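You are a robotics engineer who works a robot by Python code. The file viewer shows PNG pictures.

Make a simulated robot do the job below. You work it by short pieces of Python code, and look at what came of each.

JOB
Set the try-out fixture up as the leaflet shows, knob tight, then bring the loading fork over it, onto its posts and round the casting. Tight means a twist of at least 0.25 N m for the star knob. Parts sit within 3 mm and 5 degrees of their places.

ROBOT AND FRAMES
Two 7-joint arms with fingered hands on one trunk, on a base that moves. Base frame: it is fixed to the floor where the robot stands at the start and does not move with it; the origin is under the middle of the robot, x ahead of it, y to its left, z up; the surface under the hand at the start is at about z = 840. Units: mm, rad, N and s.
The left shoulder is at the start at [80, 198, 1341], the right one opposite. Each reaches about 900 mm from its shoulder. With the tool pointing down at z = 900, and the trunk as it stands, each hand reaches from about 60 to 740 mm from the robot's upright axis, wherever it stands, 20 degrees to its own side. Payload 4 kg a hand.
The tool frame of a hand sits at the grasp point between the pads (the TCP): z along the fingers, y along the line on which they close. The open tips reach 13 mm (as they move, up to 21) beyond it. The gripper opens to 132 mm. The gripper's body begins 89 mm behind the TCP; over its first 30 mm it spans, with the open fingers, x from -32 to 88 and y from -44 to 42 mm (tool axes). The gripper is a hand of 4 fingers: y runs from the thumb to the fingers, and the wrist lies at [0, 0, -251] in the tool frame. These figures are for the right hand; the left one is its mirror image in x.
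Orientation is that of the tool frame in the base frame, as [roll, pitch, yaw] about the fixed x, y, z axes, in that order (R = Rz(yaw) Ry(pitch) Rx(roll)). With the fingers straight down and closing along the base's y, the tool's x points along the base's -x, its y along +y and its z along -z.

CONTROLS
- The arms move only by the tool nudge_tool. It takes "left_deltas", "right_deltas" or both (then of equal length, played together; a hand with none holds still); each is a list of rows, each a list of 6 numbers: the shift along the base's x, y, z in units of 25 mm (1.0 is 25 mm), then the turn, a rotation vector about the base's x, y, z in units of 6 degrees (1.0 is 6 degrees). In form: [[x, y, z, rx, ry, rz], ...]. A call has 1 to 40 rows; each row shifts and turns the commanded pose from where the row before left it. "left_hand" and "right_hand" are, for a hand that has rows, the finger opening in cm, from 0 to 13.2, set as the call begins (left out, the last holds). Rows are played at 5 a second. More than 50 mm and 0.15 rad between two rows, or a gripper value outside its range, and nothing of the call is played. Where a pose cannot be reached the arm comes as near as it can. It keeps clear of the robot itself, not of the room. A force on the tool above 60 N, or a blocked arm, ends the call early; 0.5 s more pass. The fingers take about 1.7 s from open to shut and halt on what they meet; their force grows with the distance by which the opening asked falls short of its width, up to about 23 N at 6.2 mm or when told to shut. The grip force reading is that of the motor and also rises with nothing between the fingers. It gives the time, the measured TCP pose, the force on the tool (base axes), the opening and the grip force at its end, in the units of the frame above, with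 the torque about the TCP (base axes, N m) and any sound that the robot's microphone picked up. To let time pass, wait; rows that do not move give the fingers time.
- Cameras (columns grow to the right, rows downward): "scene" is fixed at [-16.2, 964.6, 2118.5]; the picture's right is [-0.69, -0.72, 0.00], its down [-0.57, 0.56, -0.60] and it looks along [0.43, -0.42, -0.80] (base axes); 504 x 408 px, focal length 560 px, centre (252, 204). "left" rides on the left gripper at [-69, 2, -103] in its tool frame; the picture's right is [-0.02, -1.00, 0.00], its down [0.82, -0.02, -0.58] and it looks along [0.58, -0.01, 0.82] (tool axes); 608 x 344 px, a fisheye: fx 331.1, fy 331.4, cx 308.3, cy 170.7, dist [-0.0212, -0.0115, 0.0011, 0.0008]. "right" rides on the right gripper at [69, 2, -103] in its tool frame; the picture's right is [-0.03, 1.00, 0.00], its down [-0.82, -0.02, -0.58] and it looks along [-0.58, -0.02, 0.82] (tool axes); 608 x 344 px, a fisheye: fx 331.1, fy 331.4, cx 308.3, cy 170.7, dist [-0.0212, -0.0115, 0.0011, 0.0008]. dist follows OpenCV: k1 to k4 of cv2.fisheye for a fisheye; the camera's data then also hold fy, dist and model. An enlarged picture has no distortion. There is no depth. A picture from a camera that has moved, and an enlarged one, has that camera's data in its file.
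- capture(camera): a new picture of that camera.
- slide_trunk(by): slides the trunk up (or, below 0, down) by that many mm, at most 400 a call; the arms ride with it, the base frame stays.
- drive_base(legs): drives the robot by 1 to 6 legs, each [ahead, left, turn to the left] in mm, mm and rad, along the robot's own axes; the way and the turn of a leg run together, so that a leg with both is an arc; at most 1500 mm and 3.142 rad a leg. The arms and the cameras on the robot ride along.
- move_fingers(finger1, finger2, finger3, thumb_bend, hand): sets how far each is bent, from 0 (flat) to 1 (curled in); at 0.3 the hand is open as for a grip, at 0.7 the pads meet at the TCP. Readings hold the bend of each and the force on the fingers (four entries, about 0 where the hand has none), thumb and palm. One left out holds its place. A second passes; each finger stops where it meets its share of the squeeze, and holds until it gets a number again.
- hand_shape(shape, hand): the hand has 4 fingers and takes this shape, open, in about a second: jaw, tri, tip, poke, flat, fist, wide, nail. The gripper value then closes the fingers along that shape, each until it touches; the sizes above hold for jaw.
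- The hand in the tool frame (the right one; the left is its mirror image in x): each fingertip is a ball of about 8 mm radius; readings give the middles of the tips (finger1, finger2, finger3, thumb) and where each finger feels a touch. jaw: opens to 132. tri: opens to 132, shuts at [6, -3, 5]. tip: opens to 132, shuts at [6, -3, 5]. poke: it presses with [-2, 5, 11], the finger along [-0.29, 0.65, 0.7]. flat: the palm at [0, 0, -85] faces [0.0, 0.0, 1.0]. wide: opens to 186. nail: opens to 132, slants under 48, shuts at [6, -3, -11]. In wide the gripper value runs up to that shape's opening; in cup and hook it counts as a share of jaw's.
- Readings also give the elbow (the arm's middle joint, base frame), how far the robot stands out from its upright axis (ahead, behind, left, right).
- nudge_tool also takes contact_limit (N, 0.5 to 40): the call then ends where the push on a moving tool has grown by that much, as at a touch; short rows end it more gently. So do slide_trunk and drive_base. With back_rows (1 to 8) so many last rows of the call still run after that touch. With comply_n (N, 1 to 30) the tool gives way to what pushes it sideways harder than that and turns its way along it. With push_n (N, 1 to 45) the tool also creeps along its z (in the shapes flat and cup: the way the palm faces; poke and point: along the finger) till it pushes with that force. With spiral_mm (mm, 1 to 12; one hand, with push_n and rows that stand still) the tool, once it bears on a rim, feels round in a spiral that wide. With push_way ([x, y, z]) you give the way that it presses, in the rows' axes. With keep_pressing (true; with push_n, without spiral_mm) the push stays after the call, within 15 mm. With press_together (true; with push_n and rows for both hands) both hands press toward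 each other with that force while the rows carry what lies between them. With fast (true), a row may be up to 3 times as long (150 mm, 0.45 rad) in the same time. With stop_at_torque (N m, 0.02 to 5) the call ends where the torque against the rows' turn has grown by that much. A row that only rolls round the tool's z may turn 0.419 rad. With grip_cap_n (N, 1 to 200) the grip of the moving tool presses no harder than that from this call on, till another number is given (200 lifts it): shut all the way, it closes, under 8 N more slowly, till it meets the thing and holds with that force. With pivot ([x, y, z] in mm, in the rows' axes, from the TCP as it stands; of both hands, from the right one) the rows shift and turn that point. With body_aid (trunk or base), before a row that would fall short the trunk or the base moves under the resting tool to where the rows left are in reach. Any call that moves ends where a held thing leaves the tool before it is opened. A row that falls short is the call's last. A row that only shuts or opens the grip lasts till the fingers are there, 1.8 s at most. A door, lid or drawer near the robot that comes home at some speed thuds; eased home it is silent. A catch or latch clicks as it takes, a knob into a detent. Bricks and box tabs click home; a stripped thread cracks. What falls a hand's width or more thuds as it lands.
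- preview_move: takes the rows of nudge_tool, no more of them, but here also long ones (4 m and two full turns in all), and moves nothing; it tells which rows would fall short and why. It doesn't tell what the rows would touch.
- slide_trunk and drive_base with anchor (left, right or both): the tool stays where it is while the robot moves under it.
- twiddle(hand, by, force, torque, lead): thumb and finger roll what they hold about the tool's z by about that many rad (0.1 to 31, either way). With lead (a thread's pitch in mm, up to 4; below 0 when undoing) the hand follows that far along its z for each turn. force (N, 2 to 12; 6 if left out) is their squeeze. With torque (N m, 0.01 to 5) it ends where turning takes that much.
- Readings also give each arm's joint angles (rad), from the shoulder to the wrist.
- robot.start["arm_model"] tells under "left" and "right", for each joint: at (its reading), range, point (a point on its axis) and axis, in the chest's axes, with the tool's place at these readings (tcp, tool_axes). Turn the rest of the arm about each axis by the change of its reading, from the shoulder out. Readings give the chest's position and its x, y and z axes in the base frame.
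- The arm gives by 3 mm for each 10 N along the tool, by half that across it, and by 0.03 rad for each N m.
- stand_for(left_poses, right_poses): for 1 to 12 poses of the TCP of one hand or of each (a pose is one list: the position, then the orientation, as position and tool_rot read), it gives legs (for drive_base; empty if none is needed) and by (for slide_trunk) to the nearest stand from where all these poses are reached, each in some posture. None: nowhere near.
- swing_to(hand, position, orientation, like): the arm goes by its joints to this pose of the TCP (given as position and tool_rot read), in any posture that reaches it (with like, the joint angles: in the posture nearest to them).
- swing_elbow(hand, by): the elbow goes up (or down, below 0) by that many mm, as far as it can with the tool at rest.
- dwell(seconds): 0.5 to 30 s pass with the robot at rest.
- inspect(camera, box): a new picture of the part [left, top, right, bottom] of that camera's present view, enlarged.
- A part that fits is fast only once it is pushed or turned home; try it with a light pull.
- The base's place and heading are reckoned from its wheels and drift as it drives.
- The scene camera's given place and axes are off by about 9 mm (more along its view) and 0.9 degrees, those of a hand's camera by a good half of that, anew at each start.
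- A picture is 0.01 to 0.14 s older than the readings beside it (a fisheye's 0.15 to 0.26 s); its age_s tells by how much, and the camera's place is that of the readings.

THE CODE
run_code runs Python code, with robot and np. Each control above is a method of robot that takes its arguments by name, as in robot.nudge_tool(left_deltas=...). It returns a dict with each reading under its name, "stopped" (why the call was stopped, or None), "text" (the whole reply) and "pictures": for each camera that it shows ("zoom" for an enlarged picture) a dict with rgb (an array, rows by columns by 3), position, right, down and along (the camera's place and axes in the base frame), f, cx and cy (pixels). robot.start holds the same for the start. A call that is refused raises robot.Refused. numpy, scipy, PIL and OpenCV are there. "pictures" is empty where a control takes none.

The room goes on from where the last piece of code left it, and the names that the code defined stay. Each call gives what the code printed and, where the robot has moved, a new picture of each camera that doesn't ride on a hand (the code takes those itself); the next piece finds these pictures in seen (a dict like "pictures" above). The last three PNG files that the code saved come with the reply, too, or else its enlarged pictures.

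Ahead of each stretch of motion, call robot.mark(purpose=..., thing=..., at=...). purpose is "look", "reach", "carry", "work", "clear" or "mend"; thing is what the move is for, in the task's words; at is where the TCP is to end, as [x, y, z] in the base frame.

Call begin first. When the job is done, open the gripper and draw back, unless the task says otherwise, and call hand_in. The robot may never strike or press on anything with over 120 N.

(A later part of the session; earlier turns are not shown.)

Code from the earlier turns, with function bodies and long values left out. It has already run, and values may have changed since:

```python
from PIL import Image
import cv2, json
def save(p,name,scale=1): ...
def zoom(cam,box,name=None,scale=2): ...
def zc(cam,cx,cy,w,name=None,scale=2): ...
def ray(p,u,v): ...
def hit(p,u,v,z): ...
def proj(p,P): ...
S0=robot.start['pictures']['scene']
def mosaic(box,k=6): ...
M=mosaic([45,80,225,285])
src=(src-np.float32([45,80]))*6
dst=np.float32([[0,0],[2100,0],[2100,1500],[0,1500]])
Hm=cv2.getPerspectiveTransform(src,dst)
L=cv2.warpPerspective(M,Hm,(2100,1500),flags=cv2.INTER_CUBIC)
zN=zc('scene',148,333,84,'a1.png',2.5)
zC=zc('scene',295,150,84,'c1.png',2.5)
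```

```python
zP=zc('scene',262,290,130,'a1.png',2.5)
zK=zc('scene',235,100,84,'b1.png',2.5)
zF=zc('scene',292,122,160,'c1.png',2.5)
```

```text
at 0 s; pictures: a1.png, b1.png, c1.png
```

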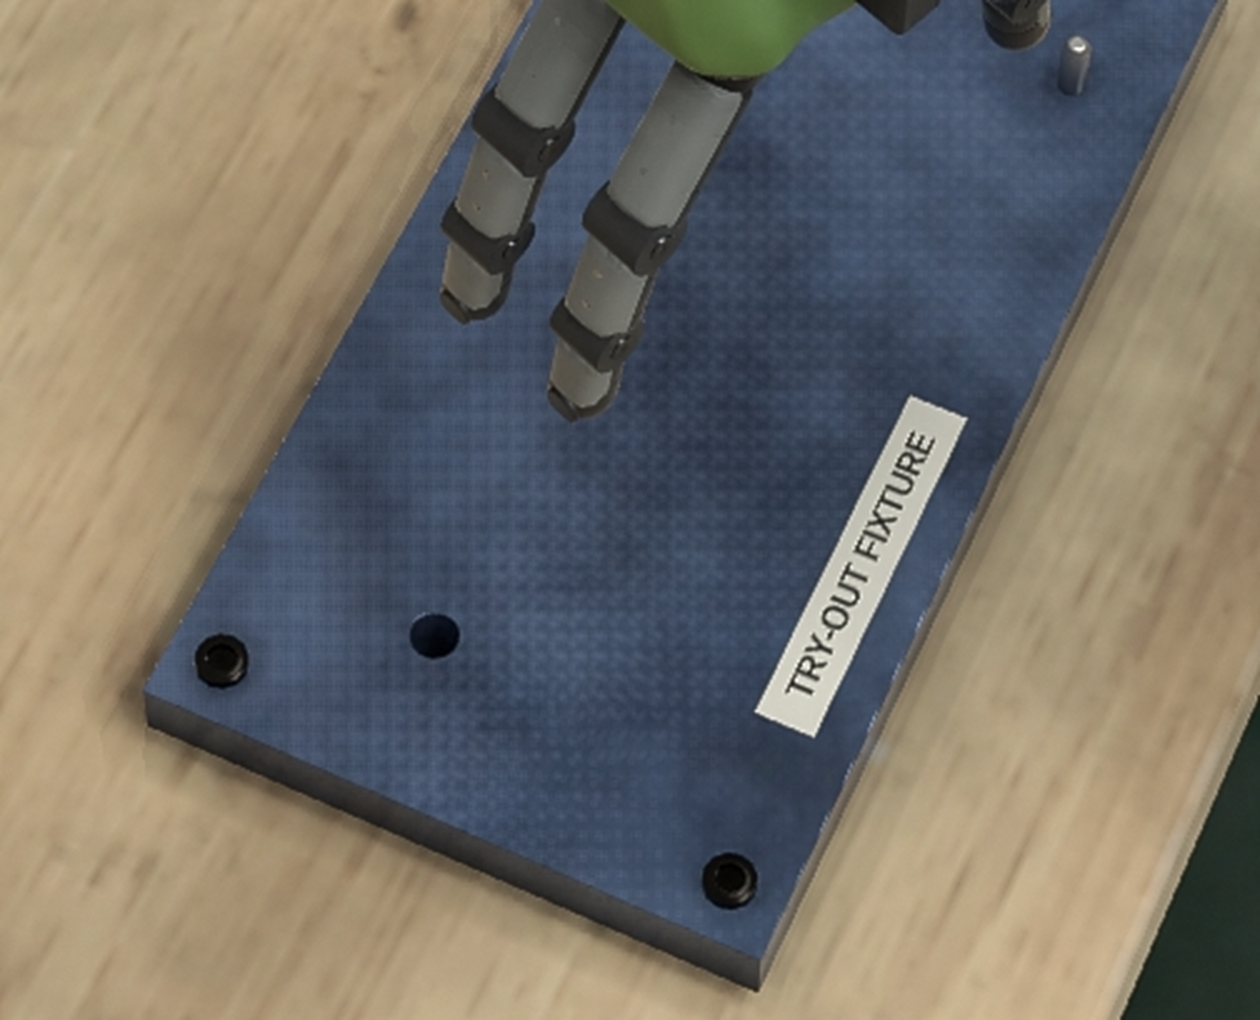

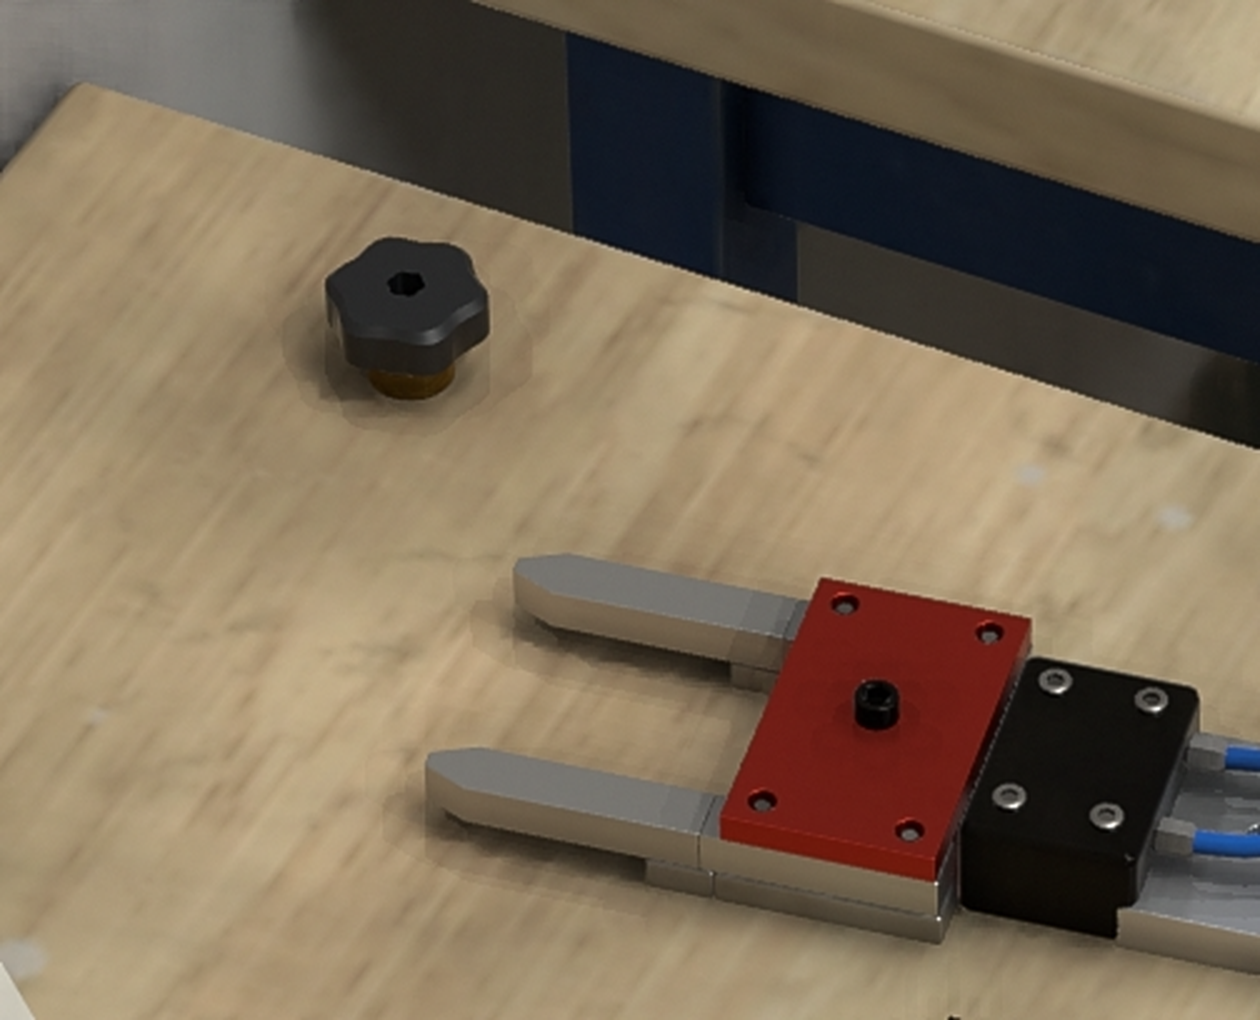

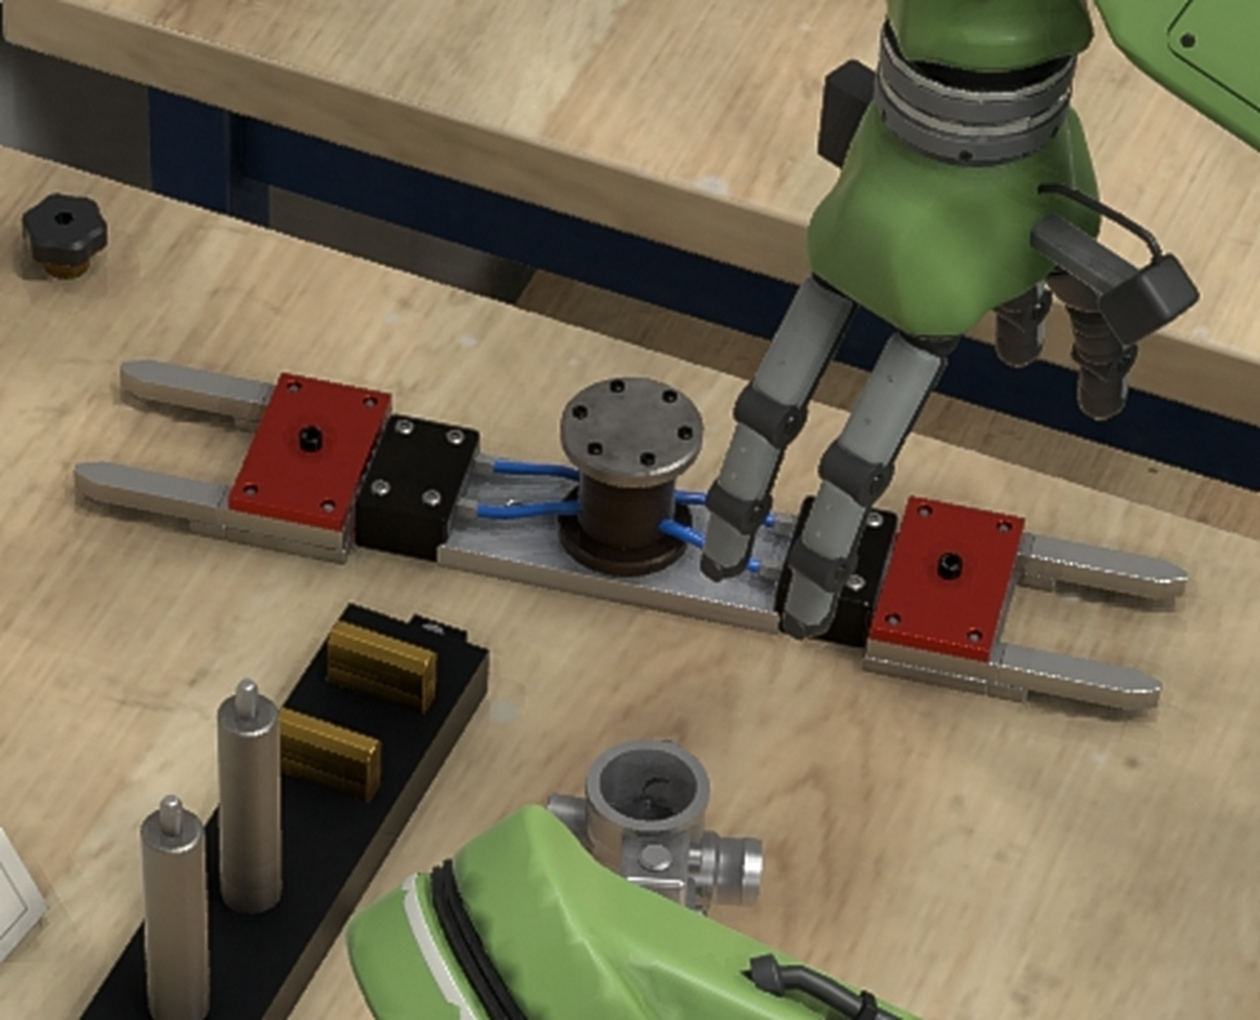

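```python
rC=zc('right',390,92,150,'a2.png',2)
rR=zc('right',400,180,200,'b2.png',2)
rK=zc('right',296,305,102,'c2.png',2)
for z in (rC,rR,rK): print({k:(v if k!='rgb' else v.shape) for k,v in z.items()})
```

```text
{'position': array([ 562.6,   66.2, 1170.6]), 'right': array([2.480e-02, 9.997e-01, 1.000e-04]), 'down': array([ 0.8167, -0.0203,  0.5766]), 'along': array([ 0.5765, -0.0141, -0.817 ]), 'f': 1157.2, 'cx': -23.4, 'cy': 611.2, 'age_s': 0.189, 'rgb': (608, 608, 3)}
{'position': array([ 562.6,   66.2, 1170.6]), 'right': array([2.480e-02, 9.997e-01, 1.000e-04]), 'down': array([ 0.8167, -0.0203,  0.5766]), 'along': array([ 0.5765, -0.0141, -0.817 ]), 'f': 871.2, 'cx': 22.0, 'cy': 274.8, 'age_s': 0.189, 'rgb': (608, 608, 3)}
{'position': array([ 562.6,   66.2, 1170.6]), 'right': array([2.480e-02, 9.997e-01, 1.000e-04]), 'down': array([ 0.8167, -0.0203,  0.5766]), 'along': array([ 0.5765, -0.0141, -0.817 ]), 'f': 1776.6, 'cx': 378.4, 'cy': -476.8, 'age_s': 0.189, 'rgb': (608, 608, 3)}
at 0 s; pictures: a2.png, b2.png, c2.png
```

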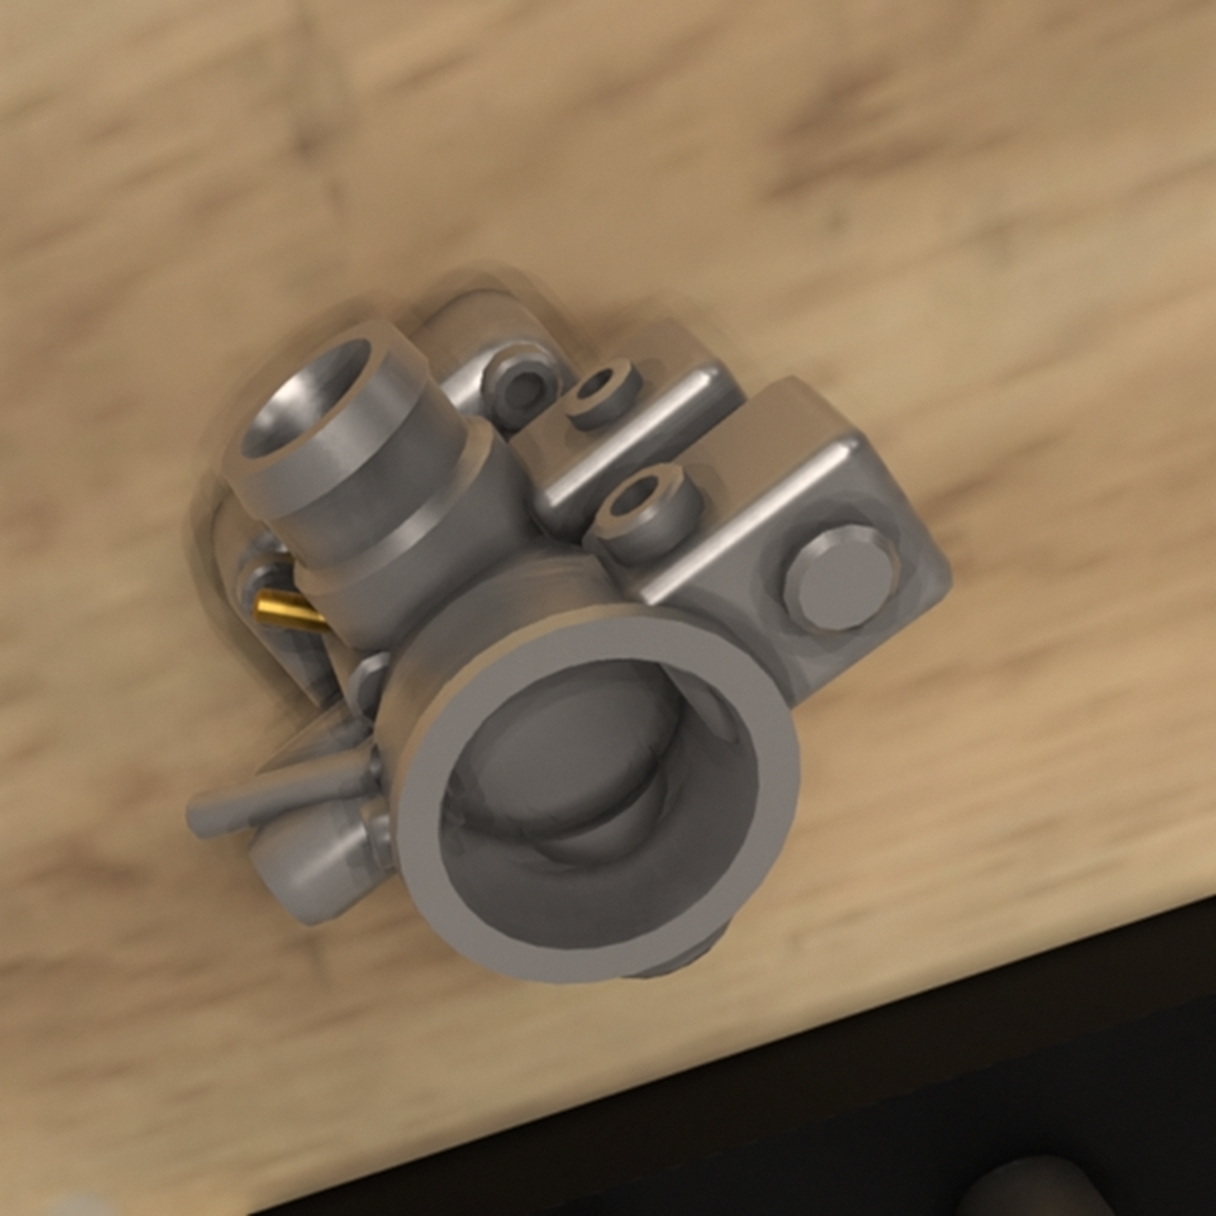

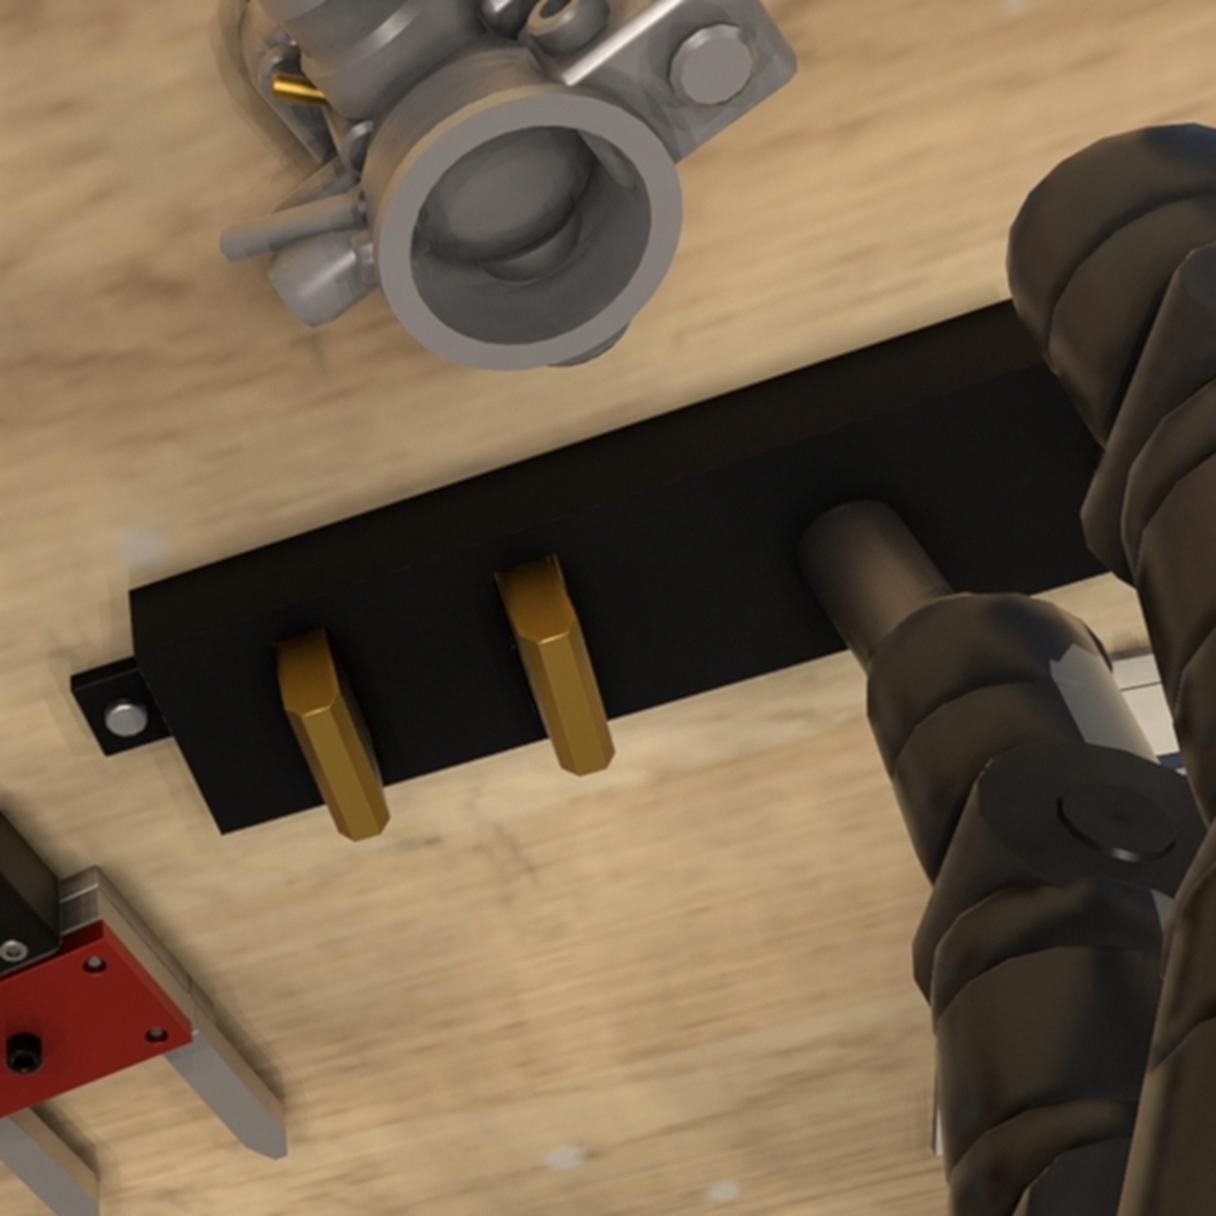

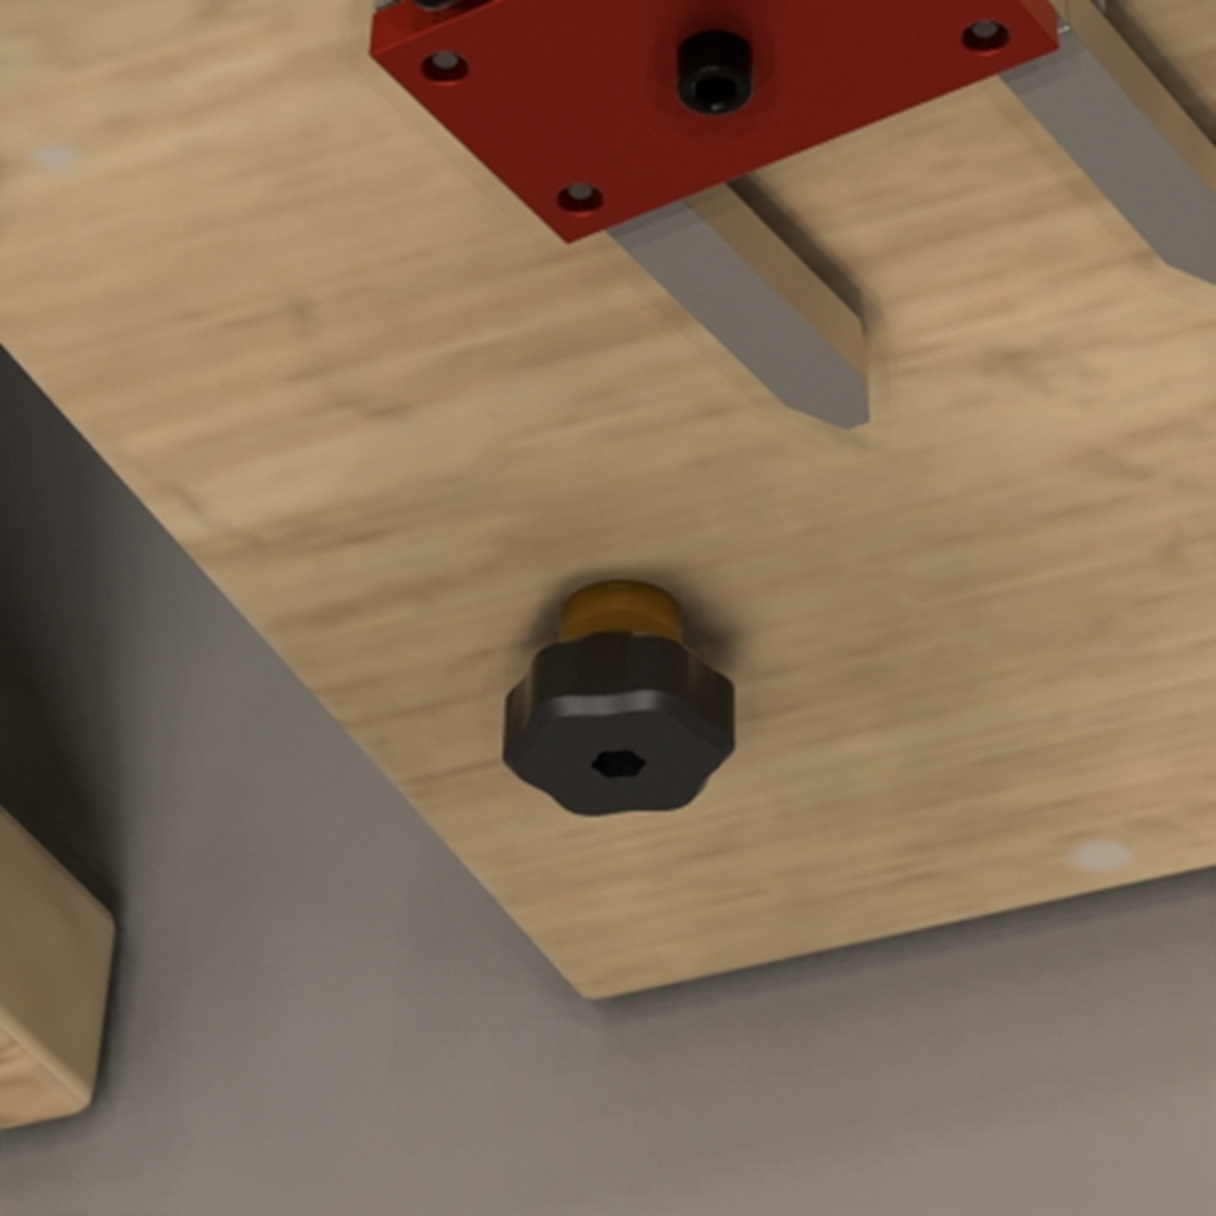

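```python
lS=zc('left',510,55,130,'a2.png',2)
lH=zc('left',200,80,260,'b2.png',2)
zS=zc('scene',310,232,84,'c2.png',2.5)
print(json.dumps(robot.start['arm_model'],default=lambda a:np.asarray(a).tolist()))
```

```text
{"left": {"at": [0.53686, -0.12043, 1.42297, 0.63425, 0.9917, -2.50978, 2.02545], "range": [[-1.8675, 1.8675], [-1.15192, 2.16421], [-0.45379, 1.65806], [0.03491, 2.56563], [-2.86234, 2.86234], [-2.86234, 2.86234], [-3.00197, 3.00197]], "point": [[75.7, 195.4, 100.7], [76.0, 195.6, 0.7], [59.2, 185.5, -166.1], [206.6, 273.2, -175.3], [296.0, 326.4, -173.7], [462.3, 425.4, -98.8], [462.7, 425.6, -168.8]], "axis": [[-0.003, -0.0015, 1.0], [0.5114, -0.8593, 0.0003], [0.5114, -0.8593, 0.0003], [0.5114, -0.8593, 0.0003], [-0.8013, -0.477, -0.361], [-0.3834, -0.7795, 0.4954], [-0.0056, -0.0033, 1.0]], "slides": [false, false, false, false, false, false, false], "tcp": [463.7, 426.2, -350.1], "tool_axes": [[-1.0, 0.0005, -0.0056], [0.0005, 1.0, 0.0033], [0.0056, 0.0033, -1.0]]}, "right": {"at": [-0.44349, 1.14441, -0.07714, 0.94911, 1.98933, 2.70352, 0.86219], "range": [[-1.8675, 1.8675], [-1.15192, 2.16421], [-0.45379, 1.65806], [0.03491, 2.56563], [-2.86234, 2.86234], [-2.86234, 2.86234], [-3.00197, 3.00197]], "point": [[75.7, -199.6, 100.1], [76.0, -199.5, 0.1], [214.3, -133.8, -68.9], [363.1, -63.1, -117.8], [456.6, -18.7, -107.9], [625.5, 61.5, -17.9], [625.8, 61.7, -87.9]], "axis": [[0.003, 0.0015, -1.0], [0.4291, -0.9033, -0.0001], [0.4291, -0.9033, -0.0001], [0.4291, -0.9033, -0.0001], [0.8139, 0.3866, 0.4338], [0.5661, 0.6585, -0.4959], [0.005, 0.0022, -1.0]], "slides": [false, false, false, false, false, false, false], "tcp": [626.8, 62.1, -269.3], "tool_axes": [[-1.0, 0.0001, -0.005], [0.0001, 1.0, 0.0022], [0.005, 0.0022, -1.0]]}}
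at 0 s; pictures: a2.png, b2.png, c2.png
```

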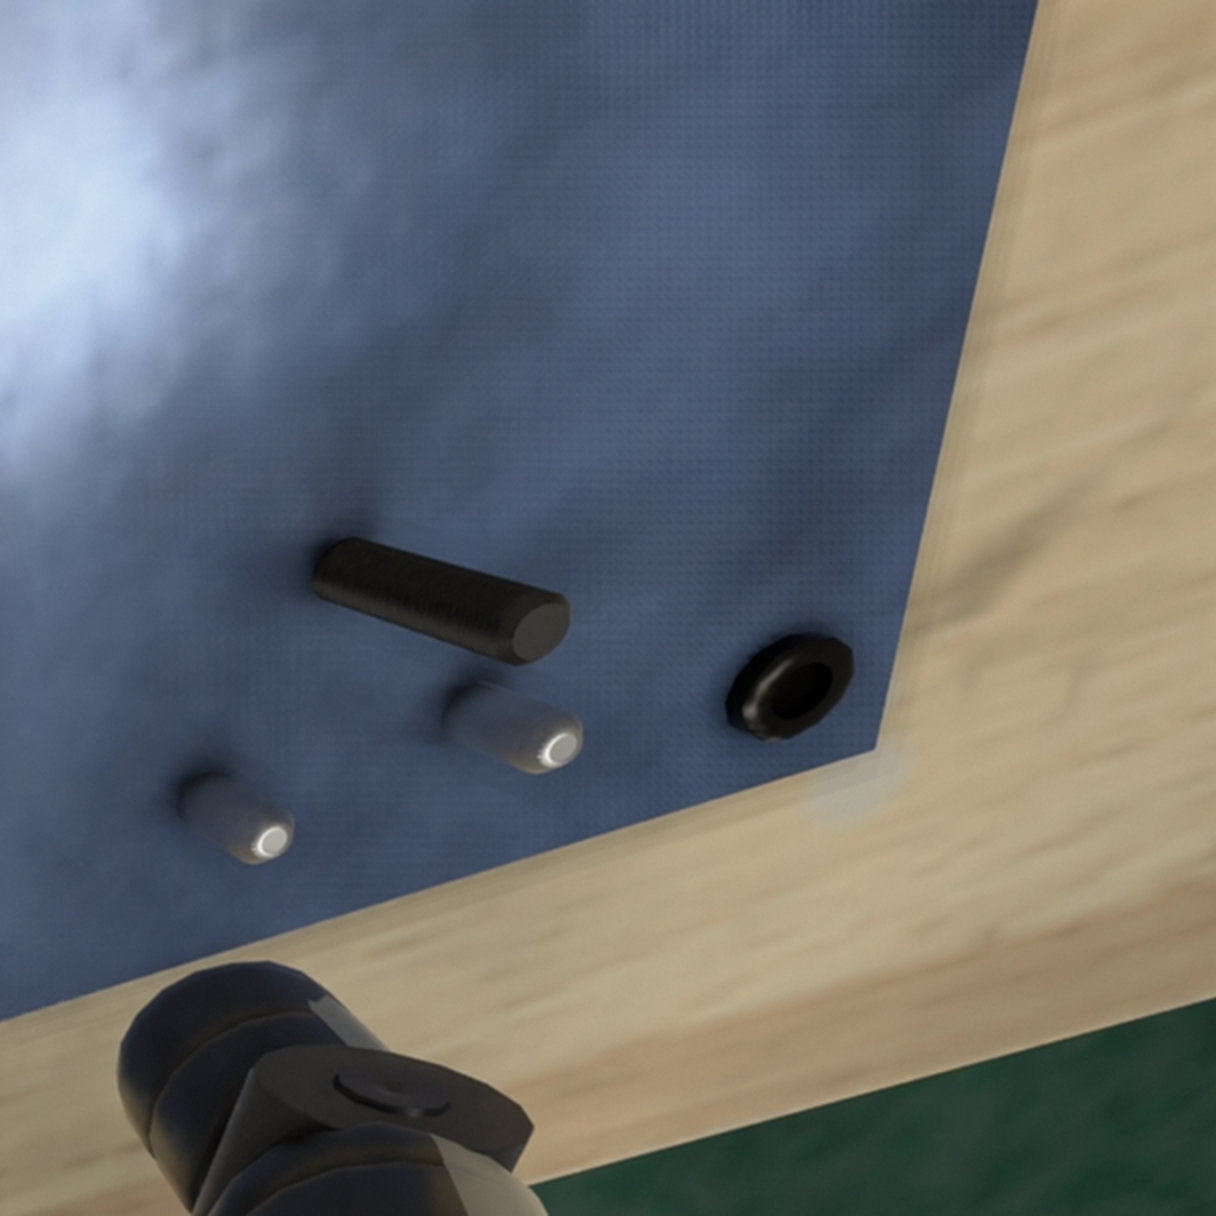

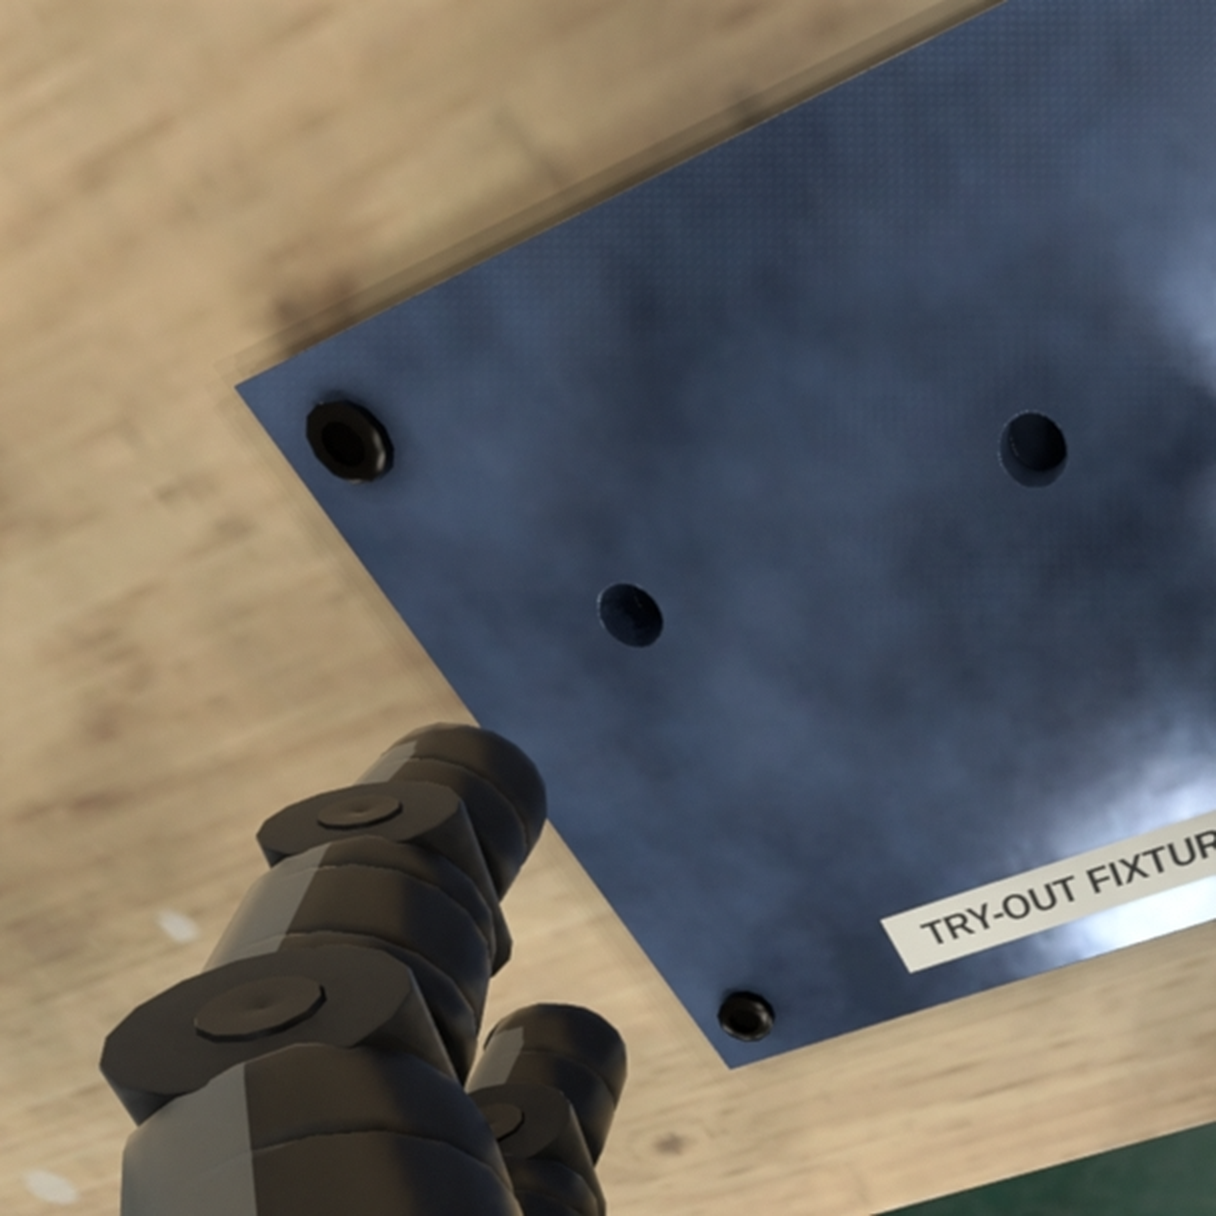

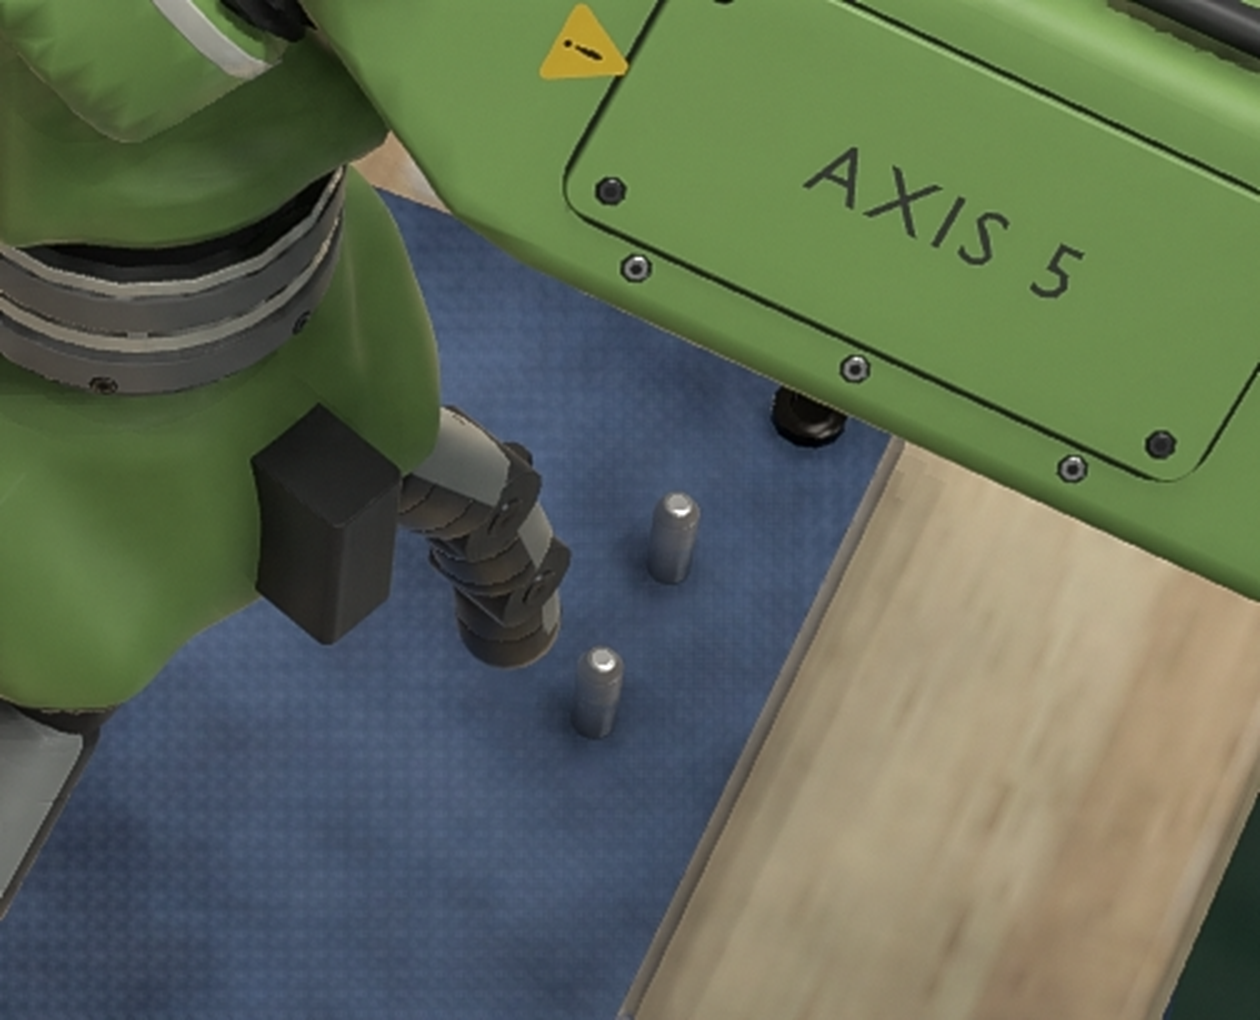

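```python
from scipy.spatial.transform import Rotation as Ro
from scipy.optimize import least_squares
OBS=[]; KNOWN={}; CON=[]
ERR={c:np.zeros(6) for c in ('scene','left','right')}
def meta(p): return {k:v for k,v in p.items() if k!='rgb'}
def cor(p,cam,e=None):
    e=ERR[cam] if e is None else e
    A=np.stack([p['right'],p['down'],p['along']],1).astype(float)
    U,_,Vt=np.linalg.svd(A); A=U@Vt
    B=A@Ro.from_rotvec(e[3:]).as_matrix()
    q=dict(p); q['position']=np.array(p['position'])+A@e[:3]; q['right'],q['down'],q['along']=B[:,0],B[:,1],B[:,2]
    return q
def add(cam,p,scale,pts,sig=1.0):
    for n,(u,v) in pts.items(): OBS.append(dict(cam=cam,p=meta(p),uv=np.array([u,v])/scale,n=n,sig=sig))
add('scene',zP,2.5,dict(A=(145,692),B=(761,959),Ab=(146,724),Bb=(759,990),h1=(434.5,635.5),l1=(755,713),l2=(813,737),d1=(1077,44)))
add('scene',zS,2.5,dict(d1=(602,658),d2=(678,504)))
add('left',lH,2,dict(A=(235,386),B=(730,1068),h1=(630.5,615),h2=(1033.5,448.5),l1=(881,920),l2=(910,972)))
add('left',lS,2,dict(d1=(271,841),d2=(562,747),stud=(540,631),C=(875,748)))
add('right',rK,2,dict(knob=(618,764),r1=(567,243),r2=(1058,46),r3=(371,52),tc=(590,999)))
add('scene',zK,2.5,dict(knob=(405,284),r1=(821,577),r2=(721,822),r3=(1031,619),tc=(82,82)))
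add('right',rC,2,dict(ctop=(599,797),cbut=(839,585)))
add('scene',zC,2.5,dict(ctop=(619,613),cbut=(633,749),k1=(316,356),k1b=(314,433),k2=(51,267)))
add('right',rR,2,dict(k1b=(130,591),k2=(222,832)))
def tri(name):
    Am=np.zeros((3,3));b=np.zeros(3)
    for o in OBS:
        if o['n']==name:
            q=cor(o['p'],o['cam']); d=ray(q,*o['uv']); Pm=np.eye(3)-np.outer(d,d); Am+=Pm; b+=Pm@q['position']
    return np.linalg.solve(Am,b)
for n in ['A','B','h1','l1','l2','d1','d2','knob','r1','r2','r3','tc','ctop','cbut','k1b','k2']:
    P=tri(n); print(n,P.round(1),[ (o['cam'],((proj(o['p'],P)-o['uv'])/o['p']['f']*np.linalg.norm(P-o['p']['position'])).round(1)) for o in OBS if o['n']==n])
for nm,uv in dict(n1=(455,55),n2=(998,217),n3=(811,639),n4=(251,465),n5=(204,838),n6=(537,944),hs=(473,668),hd1=(294,787),hd2=(508,856)).items():
    print(nm,hit(zN,uv[0]/2.5,uv[1]/2.5,865).round(1))
for uv in [(285,407),(330,300),(401,135),(205,72),(0,315)]: print(uv,hit(S0,*uv,840).round(0))
```

```text
A [510.1 600.2 848.1] [('scene', array([-4.2, -1.8])), ('left', array([6.1, 6.1]))]
B [348.  538.4 844.3] [('scene', array([-3.6,  0.5])), ('left', array([3.3, 2.1]))]
h1 [469.8 536.  846.2] [('scene', array([-4.2, -0.6])), ('left', array([4.1, 3.8]))]
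l1 [396.1 491.4 843.7] [('scene', array([-3.4,  0.6])), ('left', array([3., 2.]))]
l2 [380.8 485.6 843.8] [('scene', array([-3.3,  0.8])), ('left', array([2.9, 1.9]))]
d1 [471.5 283.9 853.2] [('scene', array([-0.4,  0.5])), ('scene', array([-0.4,  0.7])), ('left', array([2.2, 0.1]))]
d2 [485.5 247.4 851.2] [('scene', array([-0.,  0.])), ('left', array([ 0.2, -0. ]))]
knob [1097.8   35.   867.3] [('right', array([ 4.2, -7. ])), ('scene', array([ 0.9, -7. ]))]
r1 [966.7  33.8 867. ] [('right', array([ 3.5, -6.9])), ('scene', array([-0. , -7.2]))]
r2 [930.8  98.8 863.7] [('right', array([ 2.6, -7.3])), ('scene', array([-1.1, -7.3]))]
r3 [925.7  10.8 867.5] [('right', array([ 3.5, -6.9])), ('scene', array([-0.2, -7.3]))]
tc [1223.8   23.3  841.8] [('right', array([ 4.5, -7. ])), ('scene', array([ 1.3, -6.8]))]
ctop [672.2 136.5 925.2] [('right', array([-0.4, -5.4])), ('scene', array([-3.5, -3.7]))]
cbut [648.  159.  924.1] [('right', array([-0.6, -6.2])), ('scene', array([-4.1, -3.7]))]
k1b [803.5  81.3 835.7] [('scene', array([-3. , -5.8])), ('right', array([ 0.7, -6.5]))]
k2 [857.7 103.6 861.4] [('scene', array([-2. , -6.4])), ('right', array([ 1.5, -6.5]))]
n1 [641.2 726.7 865. ]
n2 [556.4 680.8 865. ]
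n3 [520.4 748.  865. ]
n4 [605.6 793.9 865. ]
n5 [560.2 836.  865. ]
n6 [510.6 809.2 865. ]
hs [553.5 789.2 865. ]
hd1 [557.2 821.1 865. ]
hd2 [525.1 803.9 865. ]
(285, 407) [214. 639. 840.]
(330, 300) [320. 365. 840.]
(401, 135) [ 545. -230.  840.]
(205, 72) [1201.   15.  840.]
(0, 315) [862. 986. 840.]
at 0 s; pictures: none, as the robot has not moved
```

```python
from PIL import ImageDraw
ST=dict(robot.start)
def pose(h,s=None):
    s=s or ST
    return np.array(s[h+'_position'],float),Ro.from_euler('xyz',s[h+'_tool_rot']).as_matrix()
def tips(h,s=None):
    s=s or ST
    p,R=pose(h,s); return p+np.array(s[h+'_fingertips'])@R.T
def overlay(p,cam,name,pts=(),balls=(),lines=(),scale=2,corr=True):
    q=cor(p,cam) if corr else p
    im=Image.fromarray(np.asarray(p['rgb']).astype(np.uint8)); im=im.resize((int(im.width*scale),int(im.height*scale)),Image.LANCZOS)
    d=ImageDraw.Draw(im)
    for P in pts:
        u,v=proj(q,P)*scale; d.line([u-6,v,u+6,v],fill=(255,0,0)); d.line([u,v-6,u,v+6],fill=(255,0,0))
    for P,r in balls:
        a=P-q['position']; a/=np.linalg.norm(a); e1=np.cross(a,[1,0.3,0.1]); e1/=np.linalg.norm(e1); e2=np.cross(a,e1)
        t=np.linspace(0,2*np.pi,60); uv=proj(q,P+r*(np.outer(np.cos(t),e1)+np.outer(np.sin(t),e2)))*scale
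        d.line([tuple(x) for x in uv],fill=(0,255,0)); u,v=proj(q,P)*scale; d.ellipse([u-2,v-2,u+2,v+2],fill=(0,255,0))
    for Ln in lines:
        uv=proj(q,np.array(Ln))*scale; d.line([tuple(x) for x in uv],fill=(255,255,0))
    if name: im.save(name)
    return im
fL=zc('scene',275,255,84); fR=zc('scene',330,115,84)
overlay(fL,'scene','a.png',balls=[(t,8) for t in tips('left')],scale=2.5)
overlay(fR,'scene','b.png',balls=[(t,8) for t in tips('right')],scale=2.5)
ims=[]
TZ={}
for h in ('left','right'):
    for i,(cx,cy) in enumerate([(135,150),(475,150)]):
        z=zoom(h,[cx-70,cy-70,cx+70,cy+70]); TZ[h,i]=z
        ims.append(overlay(z,h,None,balls=[(t,8) for t in tips(h)],scale=1))
W=Image.new('RGB',(1216,1216))
for i,im in enumerate(ims): W.paste(im,((i%2)*608,(i//2)*608))
W.save('c.png')
```

```text
at 0 s; pictures: a.png, b.png, c.png
```

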